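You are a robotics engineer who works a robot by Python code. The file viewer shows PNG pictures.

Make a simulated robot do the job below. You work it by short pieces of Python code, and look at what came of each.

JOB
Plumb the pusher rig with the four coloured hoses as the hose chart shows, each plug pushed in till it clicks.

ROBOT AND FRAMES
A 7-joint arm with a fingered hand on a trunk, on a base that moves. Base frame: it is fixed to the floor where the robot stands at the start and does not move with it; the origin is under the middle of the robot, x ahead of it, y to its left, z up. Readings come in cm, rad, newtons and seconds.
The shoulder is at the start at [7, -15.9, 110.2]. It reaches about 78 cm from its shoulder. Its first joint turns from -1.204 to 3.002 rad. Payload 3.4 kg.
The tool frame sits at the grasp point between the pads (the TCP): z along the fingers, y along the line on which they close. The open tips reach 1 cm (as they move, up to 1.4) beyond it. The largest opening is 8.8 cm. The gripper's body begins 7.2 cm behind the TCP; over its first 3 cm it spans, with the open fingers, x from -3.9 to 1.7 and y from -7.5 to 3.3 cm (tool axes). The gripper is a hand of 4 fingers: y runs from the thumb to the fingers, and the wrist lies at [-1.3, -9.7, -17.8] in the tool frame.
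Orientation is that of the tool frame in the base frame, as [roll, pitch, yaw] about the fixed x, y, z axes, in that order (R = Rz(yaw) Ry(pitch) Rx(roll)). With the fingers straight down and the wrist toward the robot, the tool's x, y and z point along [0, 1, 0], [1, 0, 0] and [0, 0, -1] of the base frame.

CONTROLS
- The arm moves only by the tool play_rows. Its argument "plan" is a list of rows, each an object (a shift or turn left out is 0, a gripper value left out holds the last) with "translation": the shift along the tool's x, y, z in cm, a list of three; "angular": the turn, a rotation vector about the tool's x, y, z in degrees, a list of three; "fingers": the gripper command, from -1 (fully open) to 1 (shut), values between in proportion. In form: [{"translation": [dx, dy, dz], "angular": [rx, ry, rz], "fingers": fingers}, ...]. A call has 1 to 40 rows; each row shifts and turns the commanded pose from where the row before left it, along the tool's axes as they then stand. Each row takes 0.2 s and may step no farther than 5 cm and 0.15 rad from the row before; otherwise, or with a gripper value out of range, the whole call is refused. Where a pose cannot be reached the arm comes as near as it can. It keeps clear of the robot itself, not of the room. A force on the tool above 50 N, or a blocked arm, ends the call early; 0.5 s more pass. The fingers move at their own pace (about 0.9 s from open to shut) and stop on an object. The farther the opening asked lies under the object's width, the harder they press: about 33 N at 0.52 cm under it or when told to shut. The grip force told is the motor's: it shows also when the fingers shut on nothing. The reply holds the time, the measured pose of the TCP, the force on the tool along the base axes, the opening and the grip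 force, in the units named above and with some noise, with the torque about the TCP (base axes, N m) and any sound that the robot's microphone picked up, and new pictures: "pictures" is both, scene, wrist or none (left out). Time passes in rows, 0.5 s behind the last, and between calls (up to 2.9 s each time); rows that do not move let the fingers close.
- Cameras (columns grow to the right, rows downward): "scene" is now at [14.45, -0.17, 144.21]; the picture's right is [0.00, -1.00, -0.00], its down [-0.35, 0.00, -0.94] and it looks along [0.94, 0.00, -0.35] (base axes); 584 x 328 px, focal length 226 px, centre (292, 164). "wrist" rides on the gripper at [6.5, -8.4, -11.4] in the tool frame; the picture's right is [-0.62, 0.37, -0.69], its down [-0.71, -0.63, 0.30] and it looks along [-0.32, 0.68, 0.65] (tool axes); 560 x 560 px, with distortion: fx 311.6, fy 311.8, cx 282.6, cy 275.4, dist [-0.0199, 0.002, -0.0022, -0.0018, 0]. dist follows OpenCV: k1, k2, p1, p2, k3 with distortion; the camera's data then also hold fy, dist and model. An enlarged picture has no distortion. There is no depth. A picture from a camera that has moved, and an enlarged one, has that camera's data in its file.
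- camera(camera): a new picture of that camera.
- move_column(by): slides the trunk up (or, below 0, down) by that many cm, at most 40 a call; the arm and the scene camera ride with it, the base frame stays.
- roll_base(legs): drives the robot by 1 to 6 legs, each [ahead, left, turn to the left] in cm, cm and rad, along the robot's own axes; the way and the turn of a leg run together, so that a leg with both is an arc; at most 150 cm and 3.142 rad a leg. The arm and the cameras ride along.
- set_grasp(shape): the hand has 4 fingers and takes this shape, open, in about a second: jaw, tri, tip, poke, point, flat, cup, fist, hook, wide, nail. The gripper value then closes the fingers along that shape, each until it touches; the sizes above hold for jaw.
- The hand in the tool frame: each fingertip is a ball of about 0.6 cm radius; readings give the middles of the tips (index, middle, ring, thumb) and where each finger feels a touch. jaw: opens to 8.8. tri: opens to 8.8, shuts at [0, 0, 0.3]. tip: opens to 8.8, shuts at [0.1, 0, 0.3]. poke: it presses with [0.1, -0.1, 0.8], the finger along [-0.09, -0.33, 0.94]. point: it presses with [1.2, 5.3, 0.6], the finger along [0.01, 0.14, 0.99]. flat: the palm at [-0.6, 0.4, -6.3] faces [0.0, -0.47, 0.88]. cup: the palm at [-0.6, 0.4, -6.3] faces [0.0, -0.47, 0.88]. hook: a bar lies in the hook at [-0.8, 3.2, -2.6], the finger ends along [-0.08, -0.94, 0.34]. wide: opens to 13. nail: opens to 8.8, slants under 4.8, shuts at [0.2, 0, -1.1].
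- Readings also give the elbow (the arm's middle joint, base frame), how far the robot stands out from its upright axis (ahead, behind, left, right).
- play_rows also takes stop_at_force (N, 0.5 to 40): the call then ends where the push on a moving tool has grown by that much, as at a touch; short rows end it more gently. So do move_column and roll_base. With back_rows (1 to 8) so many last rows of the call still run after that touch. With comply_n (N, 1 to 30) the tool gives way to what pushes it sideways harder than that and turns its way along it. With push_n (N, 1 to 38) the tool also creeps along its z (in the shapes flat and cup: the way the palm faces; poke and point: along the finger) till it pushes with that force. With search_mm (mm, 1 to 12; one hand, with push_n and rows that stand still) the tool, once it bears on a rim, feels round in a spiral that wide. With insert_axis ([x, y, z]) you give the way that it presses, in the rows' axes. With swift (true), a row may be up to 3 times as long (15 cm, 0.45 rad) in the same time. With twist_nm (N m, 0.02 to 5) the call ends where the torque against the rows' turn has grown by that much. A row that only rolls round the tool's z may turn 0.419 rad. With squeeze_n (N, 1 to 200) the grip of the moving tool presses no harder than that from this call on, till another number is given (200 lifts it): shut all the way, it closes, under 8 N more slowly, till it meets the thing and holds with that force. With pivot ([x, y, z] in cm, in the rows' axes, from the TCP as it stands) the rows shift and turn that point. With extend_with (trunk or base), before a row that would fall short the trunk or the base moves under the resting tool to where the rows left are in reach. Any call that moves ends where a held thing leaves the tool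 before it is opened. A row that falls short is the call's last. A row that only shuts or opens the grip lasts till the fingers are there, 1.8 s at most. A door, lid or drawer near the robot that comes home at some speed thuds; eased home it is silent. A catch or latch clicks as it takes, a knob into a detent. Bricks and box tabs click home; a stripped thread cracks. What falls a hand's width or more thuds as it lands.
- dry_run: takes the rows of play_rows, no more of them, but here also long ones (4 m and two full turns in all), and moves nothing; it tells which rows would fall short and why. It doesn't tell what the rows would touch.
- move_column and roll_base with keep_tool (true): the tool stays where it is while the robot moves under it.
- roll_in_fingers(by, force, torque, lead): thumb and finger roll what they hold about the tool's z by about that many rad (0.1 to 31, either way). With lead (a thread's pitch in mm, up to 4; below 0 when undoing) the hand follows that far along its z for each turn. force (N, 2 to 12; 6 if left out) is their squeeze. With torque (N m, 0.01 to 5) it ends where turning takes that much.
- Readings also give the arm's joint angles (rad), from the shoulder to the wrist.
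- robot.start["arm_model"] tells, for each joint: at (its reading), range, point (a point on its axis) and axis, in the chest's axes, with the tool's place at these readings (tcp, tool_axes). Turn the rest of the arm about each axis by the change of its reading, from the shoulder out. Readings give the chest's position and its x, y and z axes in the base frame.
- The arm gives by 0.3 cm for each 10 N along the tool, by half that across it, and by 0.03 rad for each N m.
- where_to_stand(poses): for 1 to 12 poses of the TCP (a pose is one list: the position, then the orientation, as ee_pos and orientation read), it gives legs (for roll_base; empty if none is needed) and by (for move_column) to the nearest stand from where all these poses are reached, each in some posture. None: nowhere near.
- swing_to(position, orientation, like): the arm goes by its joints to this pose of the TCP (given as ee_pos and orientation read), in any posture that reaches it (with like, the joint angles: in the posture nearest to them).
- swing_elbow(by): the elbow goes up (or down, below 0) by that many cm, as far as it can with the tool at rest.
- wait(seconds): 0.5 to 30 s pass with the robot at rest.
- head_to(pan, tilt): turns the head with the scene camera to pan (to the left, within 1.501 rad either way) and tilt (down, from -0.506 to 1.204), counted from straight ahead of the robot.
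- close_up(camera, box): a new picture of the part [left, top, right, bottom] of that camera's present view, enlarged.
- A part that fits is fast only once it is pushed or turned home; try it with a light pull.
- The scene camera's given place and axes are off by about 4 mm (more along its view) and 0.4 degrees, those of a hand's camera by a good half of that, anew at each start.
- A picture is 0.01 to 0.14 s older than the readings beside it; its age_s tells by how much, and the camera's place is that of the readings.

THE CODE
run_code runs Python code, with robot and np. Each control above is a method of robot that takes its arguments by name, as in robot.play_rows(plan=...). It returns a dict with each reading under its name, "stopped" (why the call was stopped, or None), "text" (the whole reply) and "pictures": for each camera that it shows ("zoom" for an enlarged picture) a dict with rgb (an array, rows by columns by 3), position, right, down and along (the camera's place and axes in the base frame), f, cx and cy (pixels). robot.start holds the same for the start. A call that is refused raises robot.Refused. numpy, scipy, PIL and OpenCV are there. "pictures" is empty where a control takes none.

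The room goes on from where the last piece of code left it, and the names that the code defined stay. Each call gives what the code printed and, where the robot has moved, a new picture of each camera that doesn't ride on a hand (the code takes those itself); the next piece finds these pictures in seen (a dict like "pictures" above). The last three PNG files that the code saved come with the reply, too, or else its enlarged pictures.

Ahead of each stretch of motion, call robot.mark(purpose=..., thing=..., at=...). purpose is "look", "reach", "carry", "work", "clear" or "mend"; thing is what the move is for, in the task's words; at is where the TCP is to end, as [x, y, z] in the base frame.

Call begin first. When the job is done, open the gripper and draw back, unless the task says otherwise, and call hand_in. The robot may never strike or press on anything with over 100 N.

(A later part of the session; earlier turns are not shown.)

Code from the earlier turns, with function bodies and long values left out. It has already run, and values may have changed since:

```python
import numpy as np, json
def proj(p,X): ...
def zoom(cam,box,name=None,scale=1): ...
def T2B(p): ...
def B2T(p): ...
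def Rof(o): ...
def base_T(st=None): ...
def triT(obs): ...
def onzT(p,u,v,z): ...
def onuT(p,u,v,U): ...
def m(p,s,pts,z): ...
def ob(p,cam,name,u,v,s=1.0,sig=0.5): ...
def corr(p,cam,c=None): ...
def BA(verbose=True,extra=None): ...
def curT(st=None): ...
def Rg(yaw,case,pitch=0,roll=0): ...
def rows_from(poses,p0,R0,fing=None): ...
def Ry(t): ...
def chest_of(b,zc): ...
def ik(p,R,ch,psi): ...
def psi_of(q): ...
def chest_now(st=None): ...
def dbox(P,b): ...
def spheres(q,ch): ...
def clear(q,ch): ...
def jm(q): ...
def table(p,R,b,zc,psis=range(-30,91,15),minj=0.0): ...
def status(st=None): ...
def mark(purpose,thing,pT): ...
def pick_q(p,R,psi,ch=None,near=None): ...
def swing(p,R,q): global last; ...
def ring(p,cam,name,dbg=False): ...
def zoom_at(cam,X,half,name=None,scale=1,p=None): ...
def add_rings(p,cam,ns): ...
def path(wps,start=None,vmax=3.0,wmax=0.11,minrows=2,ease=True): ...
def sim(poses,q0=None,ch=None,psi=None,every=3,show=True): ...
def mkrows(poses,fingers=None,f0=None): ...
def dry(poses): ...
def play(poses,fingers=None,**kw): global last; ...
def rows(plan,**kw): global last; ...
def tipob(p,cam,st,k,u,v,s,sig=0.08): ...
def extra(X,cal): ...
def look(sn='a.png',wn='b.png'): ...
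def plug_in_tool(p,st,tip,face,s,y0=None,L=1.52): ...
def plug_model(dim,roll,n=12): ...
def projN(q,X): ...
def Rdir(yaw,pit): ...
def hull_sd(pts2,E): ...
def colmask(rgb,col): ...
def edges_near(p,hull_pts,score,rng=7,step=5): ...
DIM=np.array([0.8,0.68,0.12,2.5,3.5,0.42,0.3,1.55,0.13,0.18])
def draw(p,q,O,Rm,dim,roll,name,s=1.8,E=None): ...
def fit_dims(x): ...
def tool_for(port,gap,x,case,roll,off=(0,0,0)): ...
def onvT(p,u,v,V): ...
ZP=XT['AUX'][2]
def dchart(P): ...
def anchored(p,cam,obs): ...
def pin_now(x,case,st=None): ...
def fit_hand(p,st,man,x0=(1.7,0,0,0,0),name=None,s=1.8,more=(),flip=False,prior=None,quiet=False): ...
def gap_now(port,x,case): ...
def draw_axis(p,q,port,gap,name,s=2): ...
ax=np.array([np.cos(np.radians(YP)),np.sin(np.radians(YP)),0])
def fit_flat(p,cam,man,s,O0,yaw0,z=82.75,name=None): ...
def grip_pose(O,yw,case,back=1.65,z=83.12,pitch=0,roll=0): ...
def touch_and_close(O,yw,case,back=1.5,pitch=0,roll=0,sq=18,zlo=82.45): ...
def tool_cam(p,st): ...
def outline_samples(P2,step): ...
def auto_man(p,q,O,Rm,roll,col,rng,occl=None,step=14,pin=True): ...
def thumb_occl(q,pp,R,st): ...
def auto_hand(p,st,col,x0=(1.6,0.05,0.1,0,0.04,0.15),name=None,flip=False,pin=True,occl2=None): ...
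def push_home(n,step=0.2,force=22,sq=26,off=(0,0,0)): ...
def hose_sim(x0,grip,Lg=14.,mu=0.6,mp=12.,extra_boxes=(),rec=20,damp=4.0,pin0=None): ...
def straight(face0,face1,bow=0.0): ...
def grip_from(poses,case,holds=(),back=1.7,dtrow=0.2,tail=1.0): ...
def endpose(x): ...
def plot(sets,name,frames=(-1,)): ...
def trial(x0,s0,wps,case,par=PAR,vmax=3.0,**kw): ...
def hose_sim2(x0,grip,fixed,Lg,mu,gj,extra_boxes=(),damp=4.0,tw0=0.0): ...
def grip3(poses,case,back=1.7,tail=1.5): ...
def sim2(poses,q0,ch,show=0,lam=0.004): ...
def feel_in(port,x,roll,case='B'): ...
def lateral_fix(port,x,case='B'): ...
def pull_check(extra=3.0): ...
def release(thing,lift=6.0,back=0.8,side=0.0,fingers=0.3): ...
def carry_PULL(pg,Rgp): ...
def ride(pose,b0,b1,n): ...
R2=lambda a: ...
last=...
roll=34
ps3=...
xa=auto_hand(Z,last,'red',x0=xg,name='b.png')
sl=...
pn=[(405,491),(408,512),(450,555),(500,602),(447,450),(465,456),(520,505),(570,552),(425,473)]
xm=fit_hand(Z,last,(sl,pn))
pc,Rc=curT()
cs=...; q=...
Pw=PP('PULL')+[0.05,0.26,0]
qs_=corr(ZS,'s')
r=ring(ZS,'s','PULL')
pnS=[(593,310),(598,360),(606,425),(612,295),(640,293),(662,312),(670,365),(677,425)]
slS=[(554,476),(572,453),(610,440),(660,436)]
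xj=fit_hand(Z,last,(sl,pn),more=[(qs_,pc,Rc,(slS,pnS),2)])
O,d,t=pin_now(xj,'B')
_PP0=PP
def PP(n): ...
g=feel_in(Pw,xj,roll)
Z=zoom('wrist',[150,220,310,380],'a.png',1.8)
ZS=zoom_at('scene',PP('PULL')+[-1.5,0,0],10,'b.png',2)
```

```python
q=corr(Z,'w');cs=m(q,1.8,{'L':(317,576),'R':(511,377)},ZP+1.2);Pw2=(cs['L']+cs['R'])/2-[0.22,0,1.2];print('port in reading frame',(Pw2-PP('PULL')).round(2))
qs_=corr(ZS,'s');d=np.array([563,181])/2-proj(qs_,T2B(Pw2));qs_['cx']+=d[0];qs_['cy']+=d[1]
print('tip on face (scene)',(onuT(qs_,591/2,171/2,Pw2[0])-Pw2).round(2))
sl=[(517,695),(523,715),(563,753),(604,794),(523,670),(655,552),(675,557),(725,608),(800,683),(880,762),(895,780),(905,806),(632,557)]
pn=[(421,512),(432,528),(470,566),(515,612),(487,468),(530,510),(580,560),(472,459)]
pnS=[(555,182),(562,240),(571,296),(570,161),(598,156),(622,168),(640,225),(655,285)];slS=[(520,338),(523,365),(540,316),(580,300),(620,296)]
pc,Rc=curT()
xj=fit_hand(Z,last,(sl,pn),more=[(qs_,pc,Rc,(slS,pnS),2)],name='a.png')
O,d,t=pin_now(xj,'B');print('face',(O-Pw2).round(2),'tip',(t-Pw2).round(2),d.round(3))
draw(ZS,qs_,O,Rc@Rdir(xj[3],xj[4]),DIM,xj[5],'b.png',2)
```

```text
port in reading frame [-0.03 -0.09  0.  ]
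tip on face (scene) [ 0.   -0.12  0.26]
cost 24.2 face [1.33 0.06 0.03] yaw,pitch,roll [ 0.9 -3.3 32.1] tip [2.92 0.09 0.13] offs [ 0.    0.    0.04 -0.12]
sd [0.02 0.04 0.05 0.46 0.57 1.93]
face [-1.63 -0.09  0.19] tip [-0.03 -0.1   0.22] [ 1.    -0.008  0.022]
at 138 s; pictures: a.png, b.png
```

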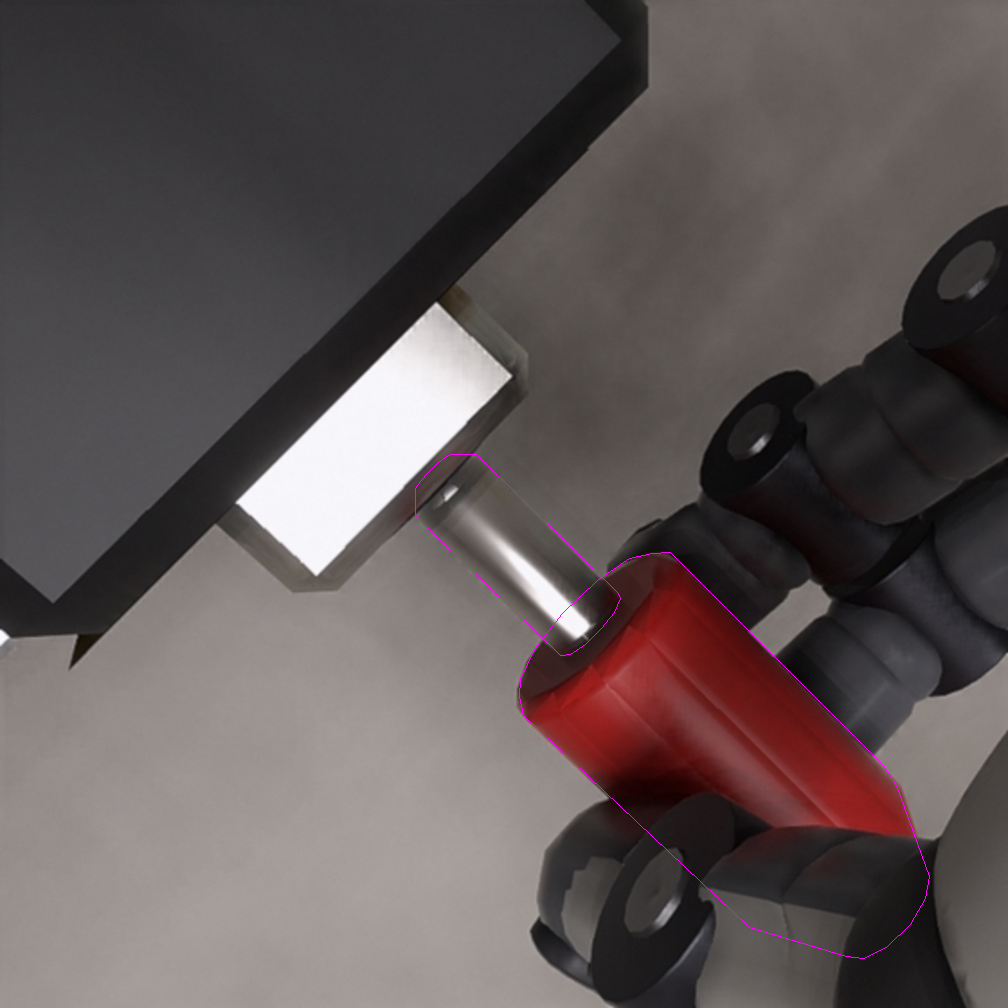

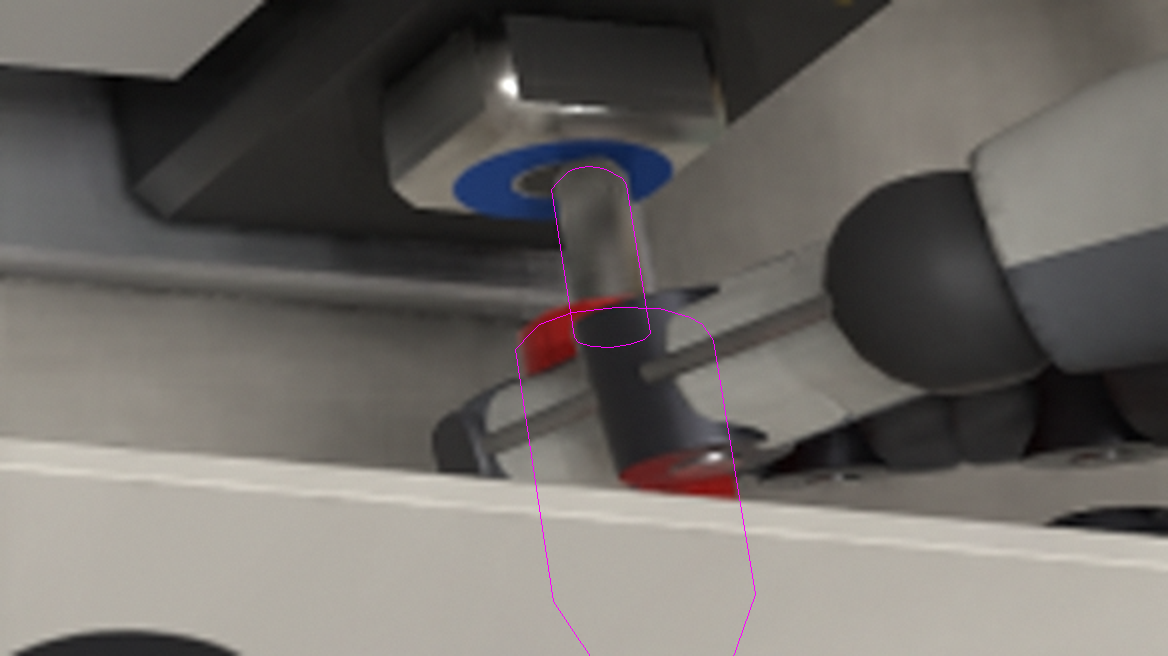

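```python
r_=robot.camera(camera='wrist');print([k for k in r_.keys()], r_.get('ee_pos'), last['ee_pos'])
p0,R0=curT();sh=np.array([0,0.11,-0.26])
ps=[(p0-ax*0.3+sh*0.5,R0),(p0-ax*0.25+sh,R0)]+[(p0+sh+ax*g,R0) for g in np.arange(-0.05,1.3,0.25)]
play(ps,stop_at_force=5);print('advance',((curT()[0]-p0)).round(2))
Z=zoom('wrist',[150,220,310,380],'a.png',1.8);ZS=zoom_at('scene',PP('PULL')+[-1.5,0,0],10,'b.png',2)
```

```text
['stopped', 'text', 'taken', 'pictures'] None [94.93, -30.52, 87.1]
t 139.5 stopped stopped in row 6: the force on the tool changed by as much as was asked; the commanded pose now lies on the row's line, as far along as the tool got TCP [ 91.43 -39.58  86.91] x [ 0.997 -0.025  0.078] z [ 0.078  0.558 -0.826]
 F(T) [-1.7 -0.2 -0.3] M [-0.01 -0.01  0.  ] open 0.84 grip 13.8 tips [[0.75, 0.82, 0.29], [-0.78, 1.0, 0.29], [-2.22, -0.48, -5.48], [-0.18, -1.28, 0.13]]
 q [ 2.517  0.902 -0.41   1.897  1.948  0.367 -1.23 ] psi 22.1 base [52.68 -3.97  0.1 ] chest z 121.06 {'chart': (4.3, 'fore'), 'rig': (3.5, 'hand8'), 'wall': (30.2, 'cam'), 'head': (14.0, 'upper'), 'chest': (14.6, 'upper')}
  * touch : [[0.71, 0.54, 0.2], [-0.82, 0.51, 0.27], None, [-0.26, -0.99, 0.13]]
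  * joints allow a turn about the tool's z of : [3.491, -3.491]
  * stopped in row 6 : the force on the tool changed by as much as was asked; the commanded pose now lies on the row's line, as far along as the tool got
advance [-0.04  0.13 -0.19]
at 140 s; pictures: scene, a.png, b.png
```

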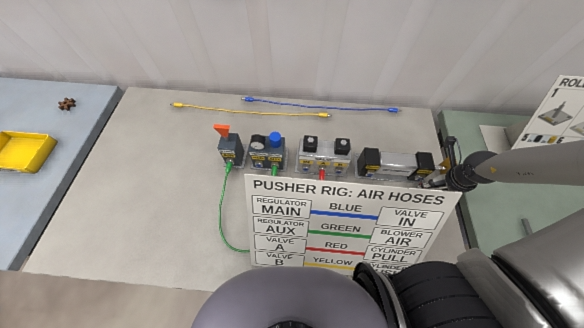

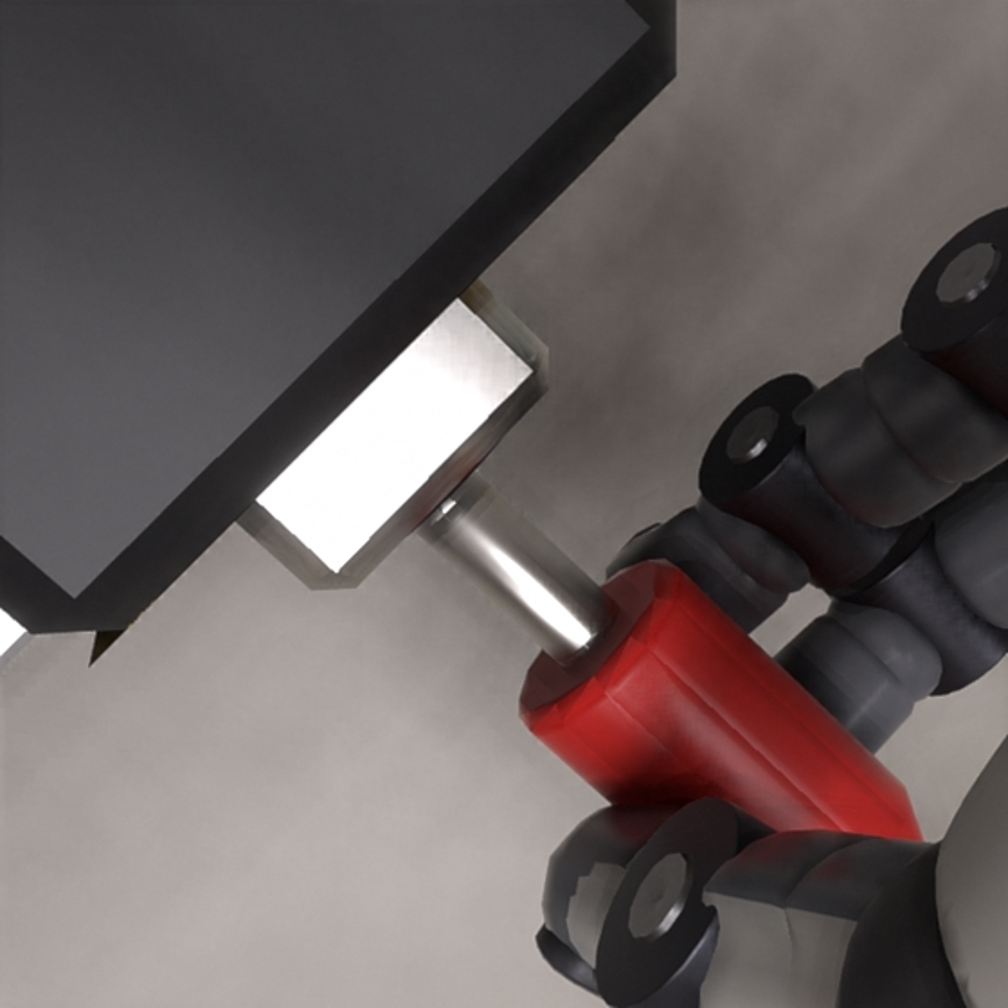

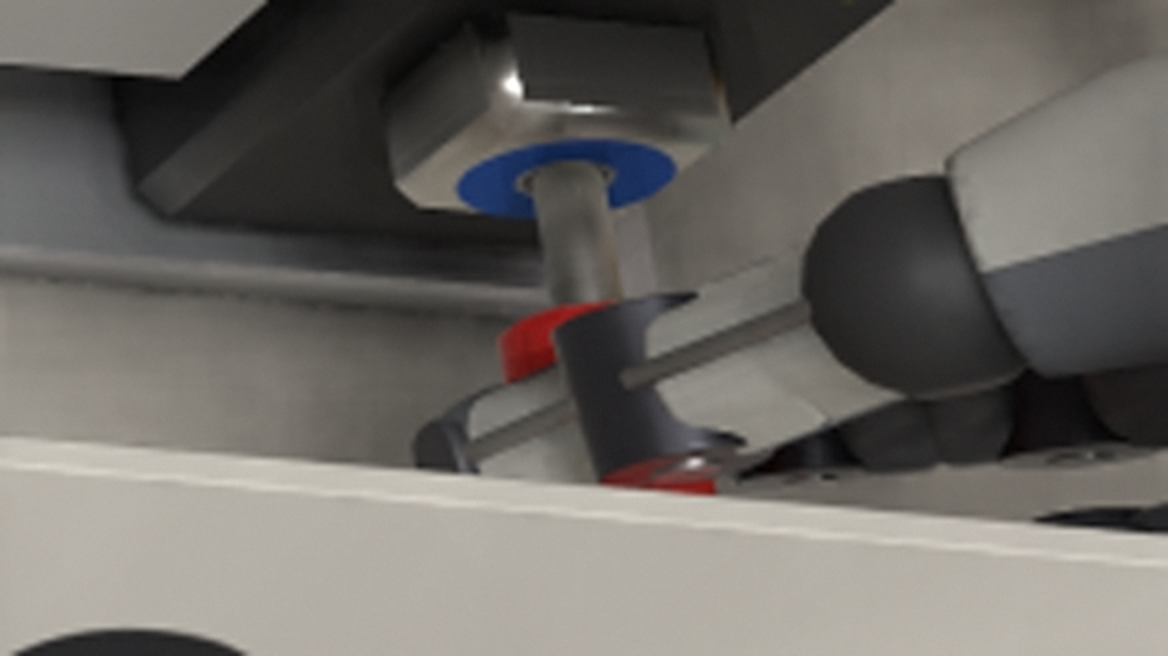

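```python
q=corr(Z,'w');cs=m(q,1.8,{'L':(336,572),'R':(532,371)},ZP+1.2);Pw2=(cs['L']+cs['R'])/2-[0.22,0,1.2];print('port in reading frame',(Pw2-PP('PULL')).round(2),'w',np.linalg.norm(cs['L']-cs['R']).round(3))
ZS2=zoom_at('scene',PP('PULL')+[-0.5,0,0],5,'b.png',2);r=ring(ZS2,'s','PULL');print(r)
qs_=corr(ZS,'s');d=np.array([566,179.5])/2-proj(qs_,T2B(Pw2));qs_['cx']+=d[0];qs_['cy']+=d[1]
sl=[(520,705),(525,725),(565,761),(608,801),(527,678),(657,559),(678,565),(728,614),(800,686),(880,763),(900,783),(910,810),(634,564)]
pn=[(420,528),(470,578),(520,626),(488,483),(530,521),(585,571)]
pnS=[(533,186),(540,240),(551,302),(545,166),(575,160),(603,172),(613,235),(623,295)];slS=[(499,348),(503,376),(520,323),(560,306),(605,302)]
pc,Rc=curT()
xj=fit_hand(Z,last,(sl,pn),more=[(qs_,pc,Rc,(slS,pnS),2)],name='a.png')
O,d,t=pin_now(xj,'B');print('face',(O-Pw2).round(2),'tip',(t-Pw2).round(2),d.round(3))
print(DIM)
```

```text
port in reading frame [ 0.12 -0.04  0.  ] w 1.781
(array([290.7486254 , 139.08870924]), array([289.70139882, 150.79830493]), 0.9369389001269183)
cost 7.4 face [ 1.55 -0.03  0.03] yaw,pitch,roll [-0.3 -2.8 11. ] tip [ 3.15 -0.03  0.11] offs [ 0.    0.    0.01 -0.05]
sd [0.03 0.04 0.05 0.48 0.58 3.03]
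face [-1.6   0.06  0.07] tip [0.   0.07 0.13] [0.999 0.007 0.04 ]
[0.79839723 0.6988067  0.09619595 2.55894467 3.35330748 0.46147665
 0.30800531 1.61094991 0.13       0.18      ]
at 140 s; pictures: b.png, a.png
```

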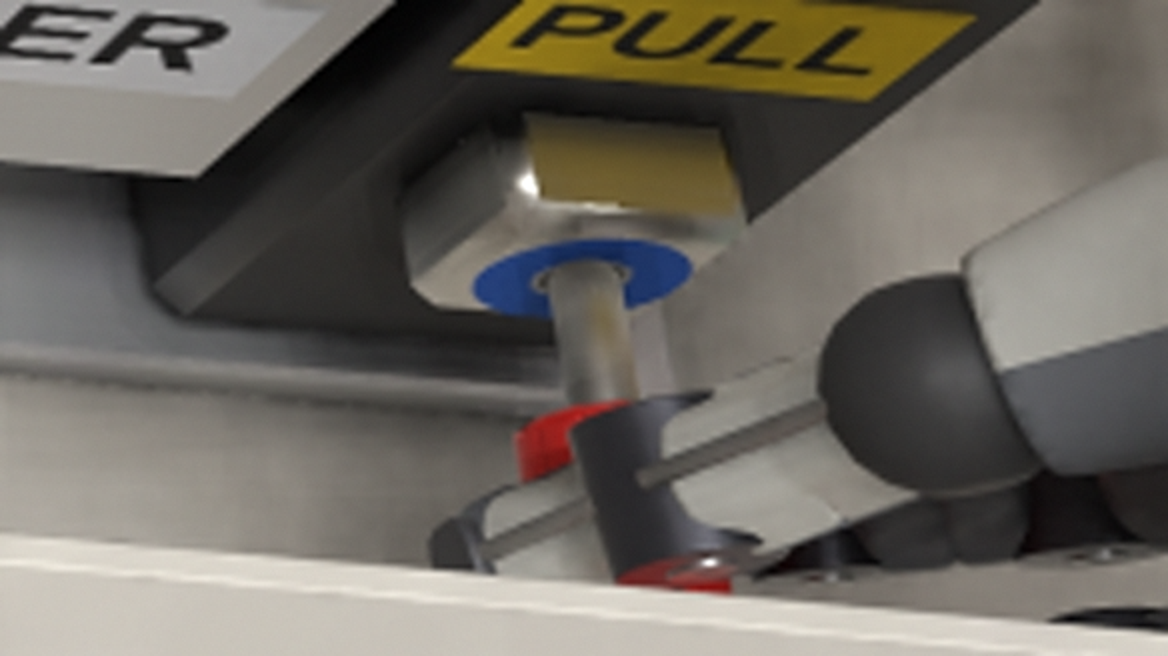

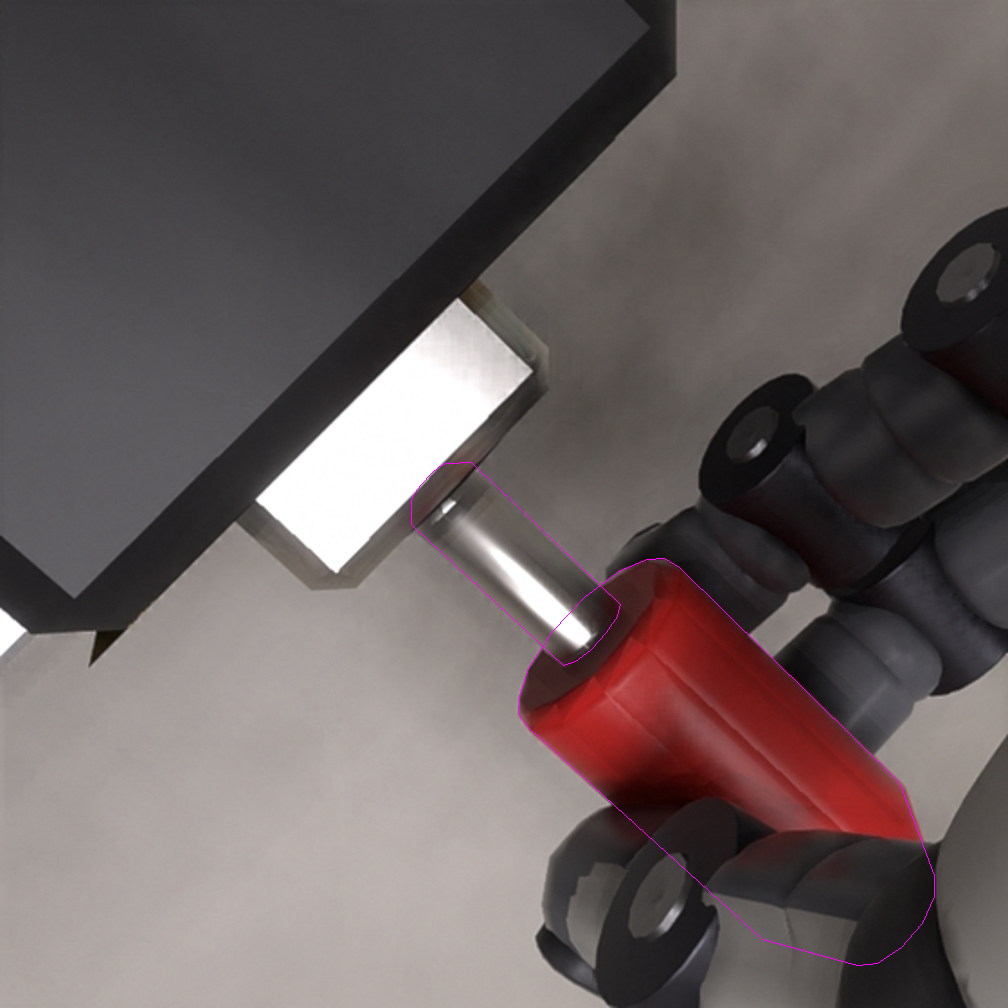

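```python
p0,R0=curT();sh=np.array([0,-0.06,-0.16])
ps=[(p0-ax*0.22+sh*0.7,R0),(p0-ax*0.15+sh,R0)]+[(p0+sh+ax*g,R0) for g in np.arange(0.05,1.4,0.25)]
play(ps,stop_at_force=5,squeeze_n=17);print('advance',((curT()[0]-p0)).round(2))
Z=zoom('wrist',[150,220,310,380],'a.png',1.8);ZS=zoom_at('scene',PP('PULL')+[-1.5,0,0],10,'b.png',2)
```

```text
t 141.9 stopped stopped in row 8: the force on the tool changed by as much as was asked; the commanded pose now lies on the row's line, as far along as the tool got TCP [ 92.47 -39.68  86.75] x [ 0.997 -0.025  0.079] z [ 0.079  0.556 -0.827]
 F(T) [-2.2 -0.9 -1.2] M [ 0.01 -0.   -0.02] open 0.85 grip 17.3 tips [[0.54, 0.81, 0.32], [-0.81, 0.85, 0.29], [-2.22, -0.48, -5.48], [-0.1, -1.37, 0.22]]
 q [ 2.494  0.92  -0.365  1.862  1.953  0.398 -1.239] psi 23.9 base [52.68 -3.97  0.1 ] chest z 121.06 {'chart': (4.7, 'fore'), 'rig': (2.5, 'hand8'), 'wall': (29.2, 'cam'), 'head': (14.0, 'upper'), 'chest': (14.7, 'upper')}
  * touch : [[0.79, 0.52, 0.26], [-0.85, 0.5, 0.12], None, [-0.1, -1.06, 0.25]]
  * joints allow a turn about the tool's z of : [3.491, -0.349]
  * stopped in row 8 : the force on the tool changed by as much as was asked; the commanded pose now lies on the row's line, as far along as the tool got
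advance [ 1.05 -0.09 -0.16]
at 142 s; pictures: scene, a.png, b.png
```

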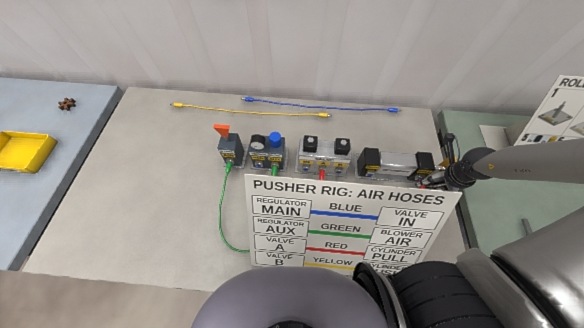

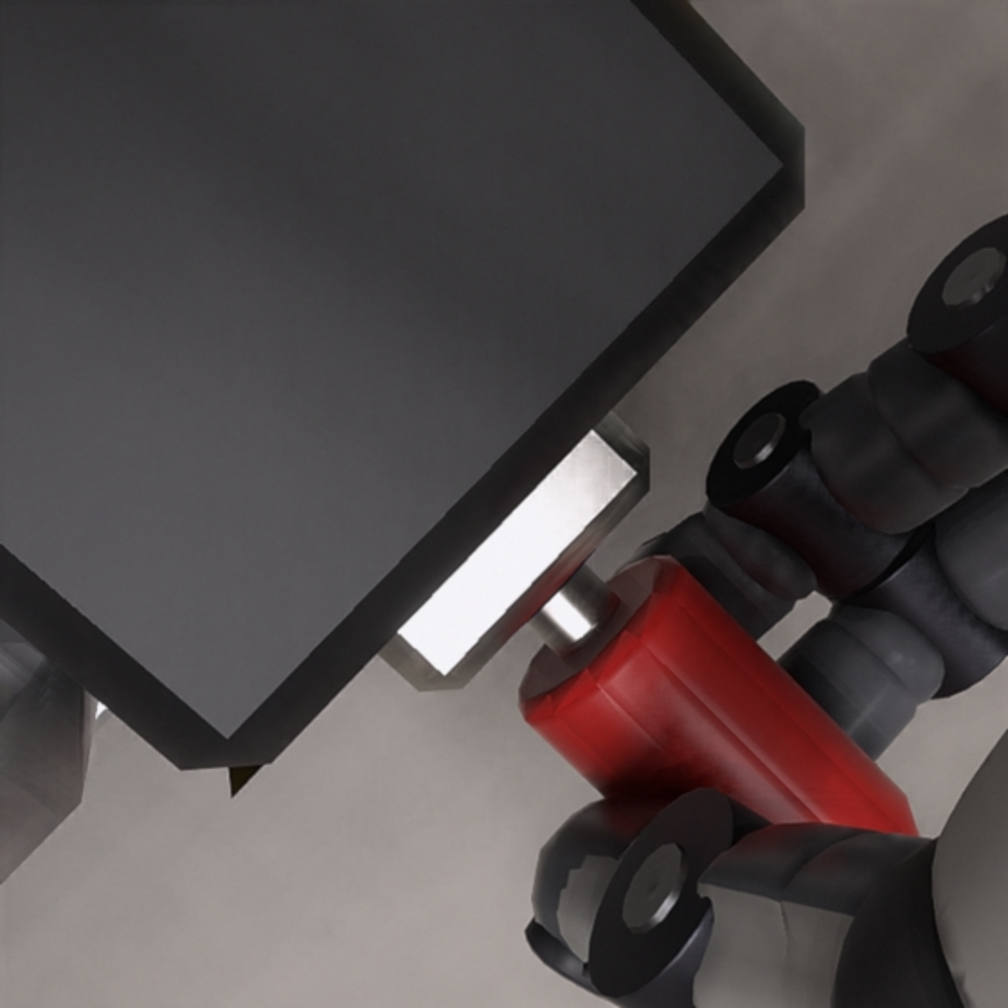

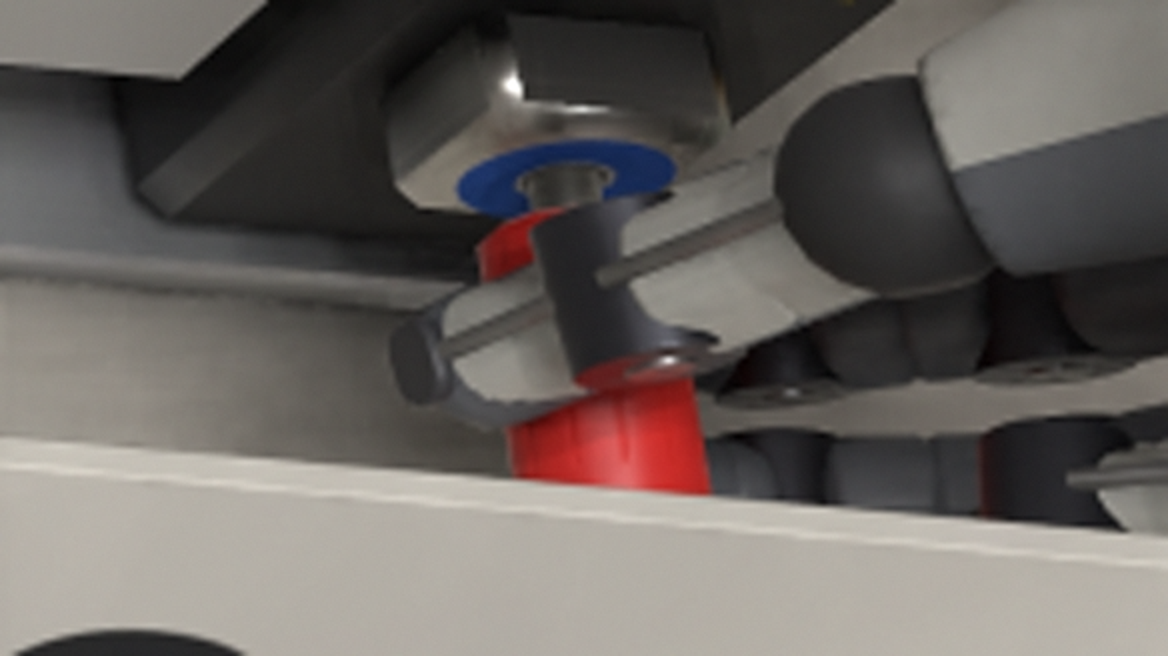

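```python
p0,_=curT();ok=push_home(9,force=24,sq=27);print(ok,(curT()[0]-p0).round(2))
Z=zoom('wrist',[150,220,310,380],'a.png',1.8);ZS=zoom_at('scene',PP('PULL')+[-1.5,0,0],10,'b.png',2)
```

```text
t 144.0 stopped None TCP [ 93.05 -39.69  86.62] x [ 0.998 -0.025  0.062] z [ 0.065  0.559 -0.827]
 F(T) [-19.2  -0.3  -1.2] M [ 0.01  0.12 -0.14] open 0.48 grip 26.8 tips [[0.83, 0.69, 0.27], [-0.59, 0.73, 0.25], [-2.22, -0.48, -5.48], [-0.35, -1.26, 0.15]]
 q [ 2.449  0.949 -0.291  1.806  1.974  0.464 -1.271] psi 26.5 base [52.67 -3.96  0.1 ] chest z 121.09 {'chart': (5.0, 'fore'), 'rig': (1.9, 'hand8'), 'wall': (28.4, 'cam'), 'head': (14.0, 'upper'), 'chest': (14.7, 'upper')}
  * touch : [[0.93, 0.52, 0.07], [-0.59, 0.4, 0.2], None, [-0.26, -0.94, 0.04]]
  * joints allow a turn about the tool's z of : [2.269, -3.316]
False [ 0.58 -0.02 -0.13]
at 144 s; pictures: scene, a.png, b.png
```

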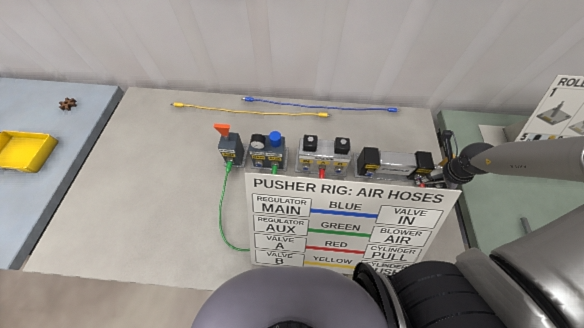

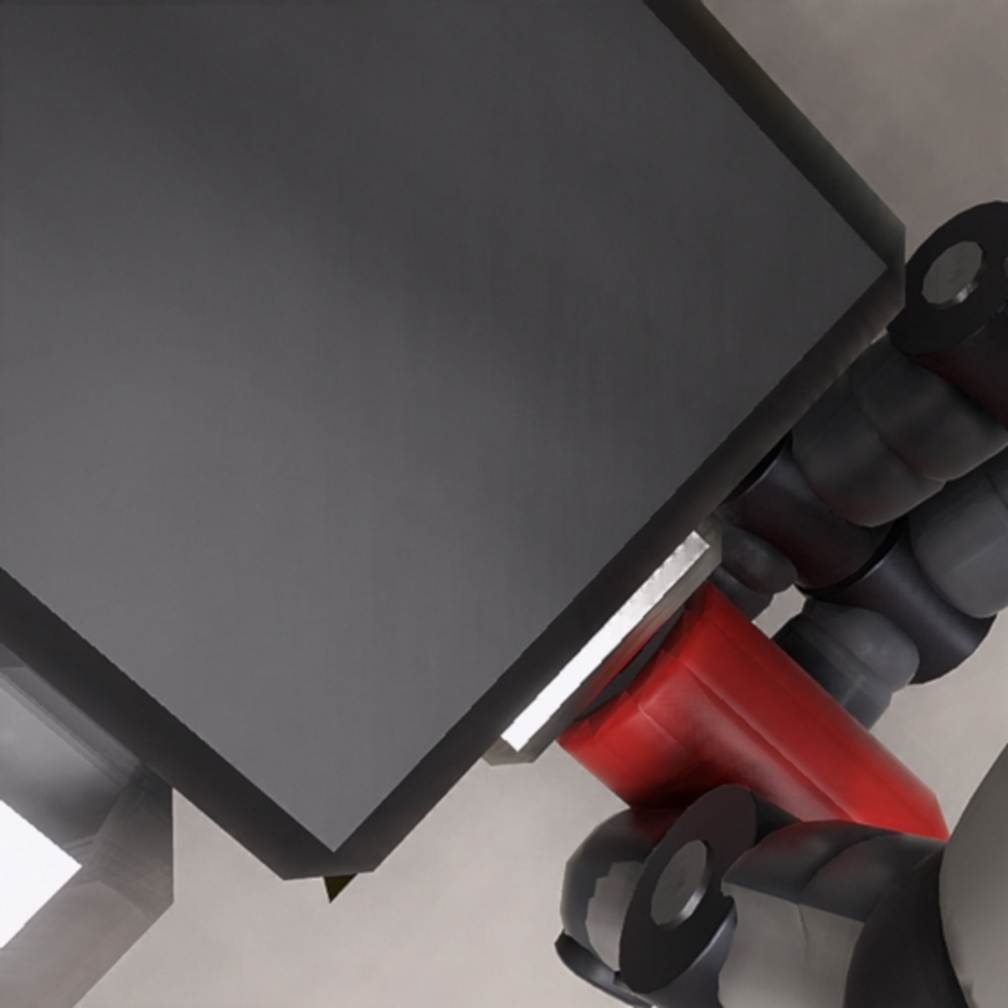

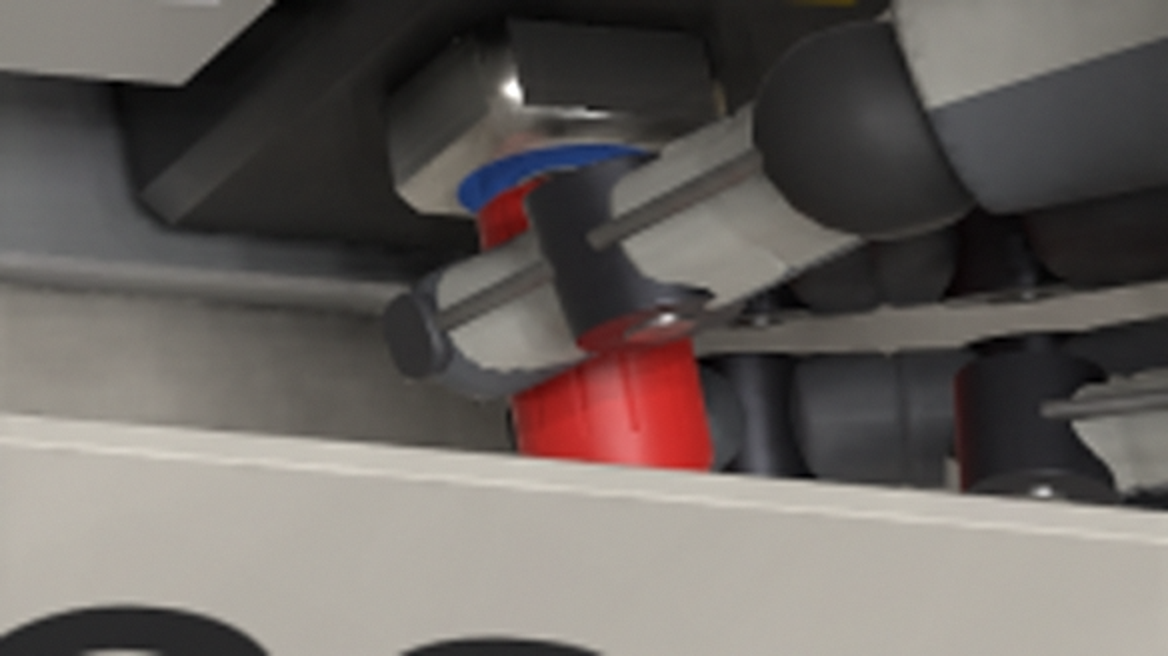

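```python
mark('mend','red hose plug at cylinder PULL',curT()[0])
p0,R0=curT();a1=p0-ax*1.35;a2=a1-ax*0.78+R0[:,2]*0.15
ps=[(p0-ax*0.7,R0),(a1,R0),(a1,R0),(a1,R0),((a1+a2)/2,R0),(a2,R0),(a2,R0)]
play(ps,fingers=[1,1,0.52,0.52,0.52,0.52,0.52])
Z=zoom('wrist',[150,220,310,380],'a.png',1.8);ZS=zoom_at('scene',PP('PULL')+[-1.5,0,0],10,'b.png',2)
```

```text
t 146.5 stopped None TCP [ 92.12 -39.46  86.6 ] x [ 0.997 -0.022  0.077] z [ 0.076  0.559 -0.826]
 F(T) [ 0.5  0.4 -0.9] M [-0.02  0.   -0.01] open 2.19 grip 0.2 tips [[0.91, 1.76, 0.34], [-0.66, 1.61, 0.32], [-2.11, -0.63, -4.71], [0.0, -1.62, 0.32]]
 q [ 2.496  0.925 -0.367  1.871  1.936  0.396 -1.229] psi 24.1 base [52.68 -3.97  0.1 ] chest z 121.1 {'chart': (4.5, 'fore'), 'rig': (2.6, 'hand8'), 'wall': (29.3, 'cam'), 'head': (14.0, 'upper'), 'chest': (14.7, 'upper')}
  * joints allow a turn about the tool's z of : [3.491, -3.491]
at 146 s; pictures: scene, a.png, b.png
```

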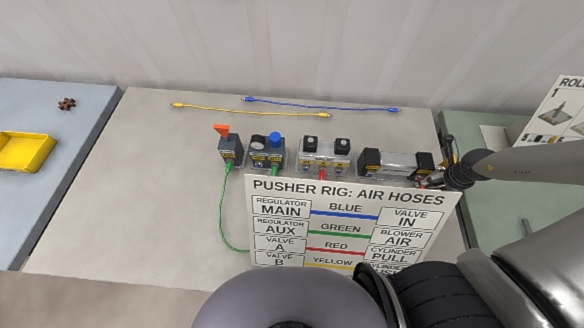

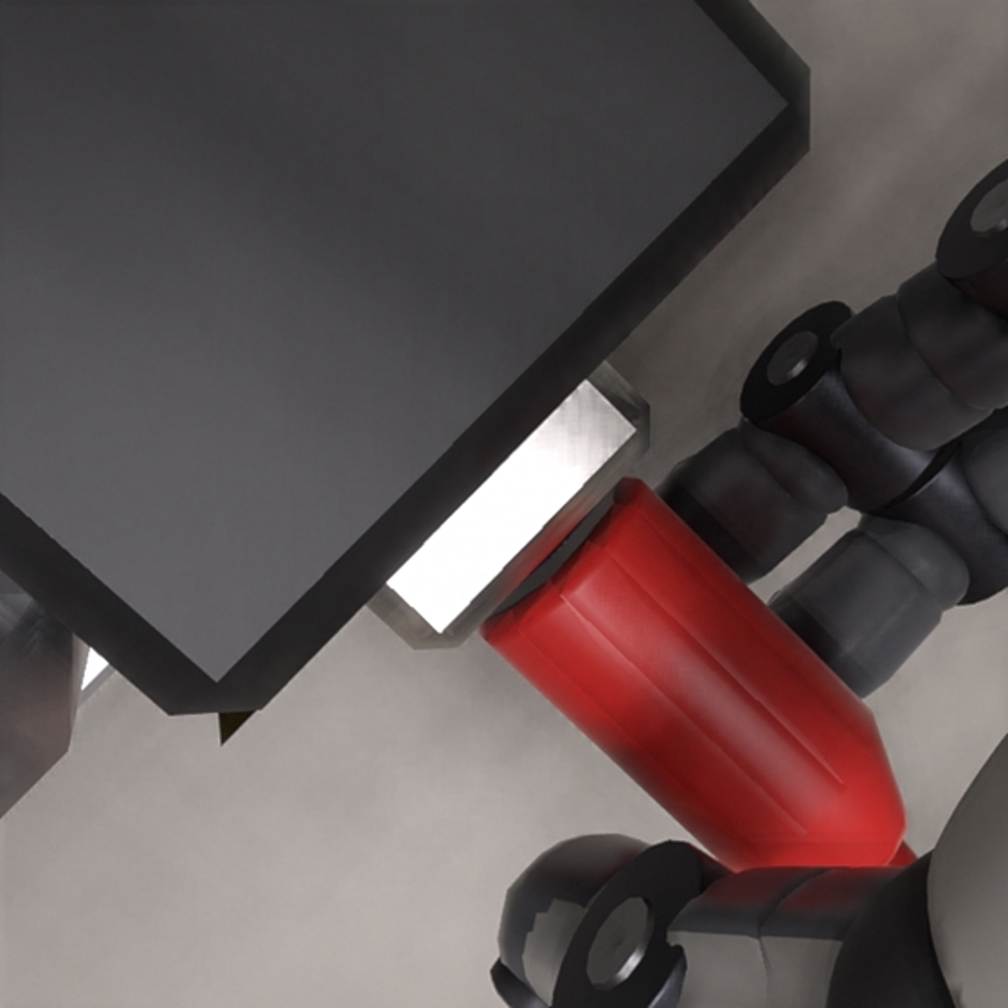

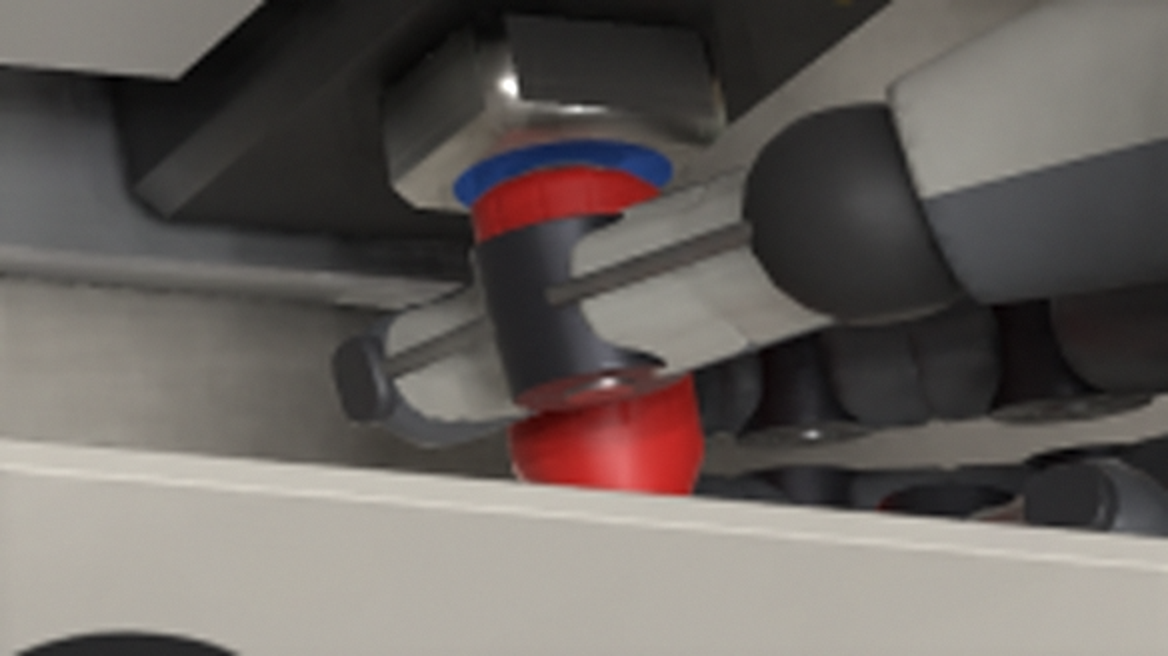

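```python
p0,R0=curT()
mark('work','red hose plug into cylinder PULL',p0+ax*0.6)
play([(p0+ax*0.3,R0)]*3,fingers=[0.52,1,1],squeeze_n=28)
p0,_=curT();ok=push_home(10,force=25,sq=28);print(ok,(curT()[0]-p0).round(2))
Z=zoom('wrist',[150,220,310,380],'a.png',1.8);ZS=zoom_at('scene',PP('PULL')+[-1.5,0,0],10,'b.png',2)
```

```text
t 148.2 stopped None TCP [ 92.37 -39.23  86.37] x [ 0.997 -0.021  0.076] z [ 0.074  0.559 -0.826]
 F(T) [-0.6  4.4 -0.7] M [-0.02 -0.02 -0.08] open 0.55 grip 27.7 tips [[0.67, 0.61, 0.3], [-0.76, 0.32, 0.27], [-2.12, -0.59, -5.04], [0.01, -0.93, 0.1]]
 q [ 2.478  0.927 -0.349  1.864  1.934  0.398 -1.222] psi 24.3 base [52.68 -3.96  0.1 ] chest z 121.24 {'chart': (4.4, 'fore'), 'rig': (2.5, 'hand9'), 'wall': (29.2, 'cam'), 'head': (14.0, 'upper'), 'chest': (14.7, 'upper')}
  * mean force : [-0.23, 1.21, -0.13]
  * touch : [[0.75, 0.63, -0.15], [-0.79, 0.33, -0.26], None, [-0.04, -0.67, -0.45]]
  * joints allow a turn about the tool's z of : [3.491, -3.491]
t 150.8 stopped None TCP [ 93.12 -39.11  86.19] x [ 0.998 -0.028  0.059] z [ 0.064  0.56  -0.826]
 F(T) [-21.6   6.9  -1.7] M [ 0.04 -0.03 -0.25] open 0.4 grip 27.9 tips [[0.69, 0.55, 0.35], [-0.91, 0.28, 0.19], [-2.13, -0.32, -5.52], [-0.42, -0.76, -0.01]]
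 q [ 2.426  0.949 -0.272  1.81   1.957  0.459 -1.241] psi 26.5 base [52.67 -3.96  0.1 ] chest z 121.2 {'chart': (4.7, 'fore'), 'rig': (1.7, 'hand9'), 'wall': (28.2, 'cam'), 'head': (14.0, 'upper'), 'chest': (14.7, 'upper')}
  * touch : [[0.78, 0.59, -0.58], [-0.88, 0.37, -0.41], None, [-0.48, -0.59, -0.7]]
  * joints allow a turn about the tool's z of : [2.269, -3.316]
  * heard : snap
True [ 0.76  0.13 -0.18]
at 151 s; pictures: scene, a.png, b.png
```

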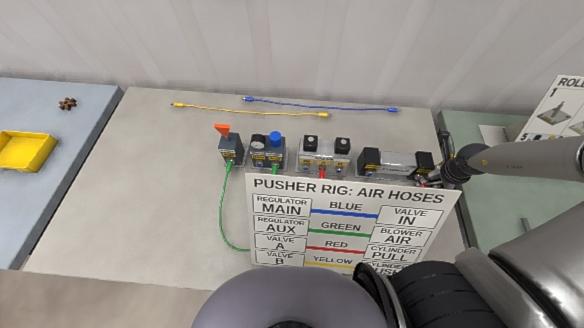

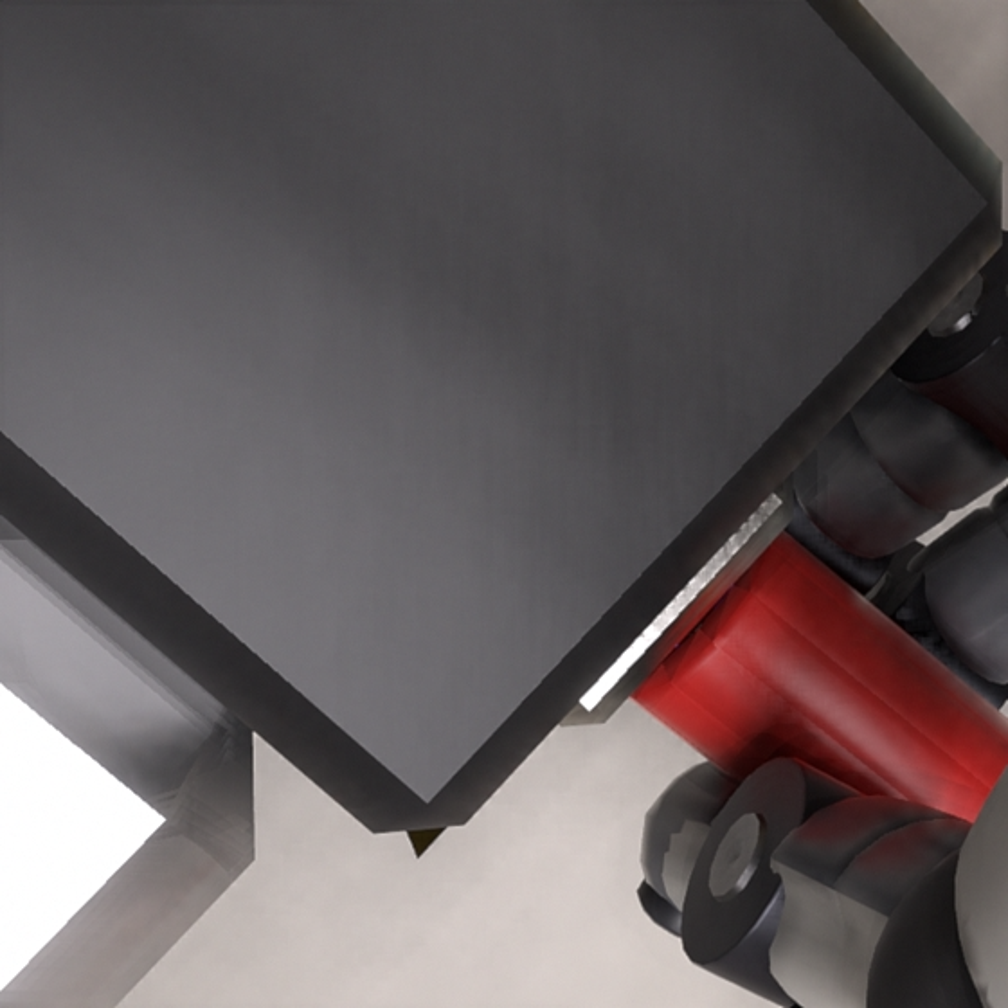

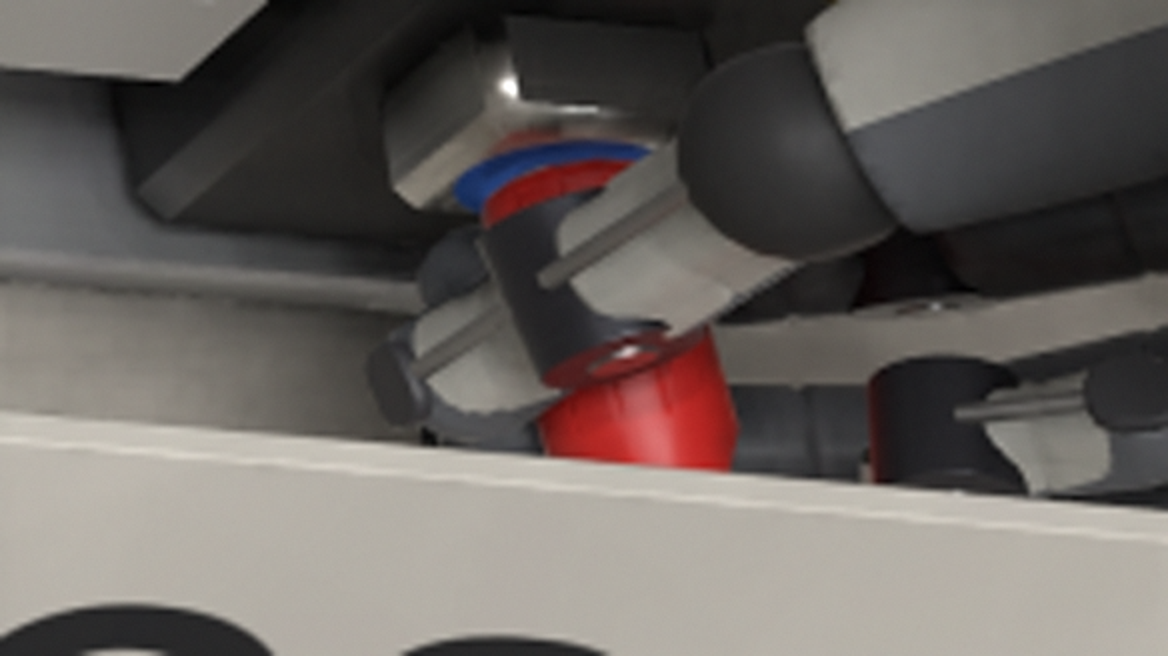

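```python
p0,R0=curT();F=max(0,-B2T(last['ft_force'])[0]);D=(F+3+2.0)/14;n=int(np.ceil(D/0.24))
play([(p0-ax*D*(i+1)/n+np.array([0,0.15,0])*min(1,(i+1)/3),R0) for i in range(n)],stop_at_force=3,squeeze_n=12)
print('moved',(curT()[0]-p0).round(2),'of',round(D,2))
Z=zoom('wrist',[150,220,310,380],'a.png',1.8);ZS=zoom_at('scene',PP('PULL')+[-1.5,0,0],10,'b.png',2)
```

```text
t 153.1 stopped stopped in row 8: the force on the tool changed by as much as was asked; the commanded pose now lies on the row's line, as far along as the tool got TCP [ 92.9  -39.12  86.26] x [ 0.997 -0.024  0.068] z [ 0.069  0.562 -0.824]
 F(T) [ 1.   1.7 -1. ] M [ 0.06  0.11 -0.05] open 0.29 grip 12.0 tips [[0.79, 0.66, 0.32], [-0.7, 0.28, 0.24], [-2.13, -0.32, -5.52], [-0.15, -0.77, 0.11]]
 q [ 2.464  0.942 -0.319  1.847  1.932  0.424 -1.222] psi 25.6 base [52.69 -3.97  0.1 ] chest z 121.1 {'chart': (4.6, 'fore'), 'rig': (2.0, 'hand9'), 'wall': (28.7, 'cam'), 'head': (14.0, 'upper'), 'chest': (14.7, 'upper')}
  * touch : [[0.85, 0.78, -0.65], [-0.55, 0.45, -0.43], None, [-0.12, -0.73, -0.61]]
  * joints allow a turn about the tool's z of : [3.491, -3.491]
  * stopped in row 8 : the force on the tool changed by as much as was asked; the commanded pose now lies on the row's line, as far along as the tool got
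moved [-0.22 -0.01  0.07] of 1.9
at 153 s; pictures: scene, a.png, b.png
```

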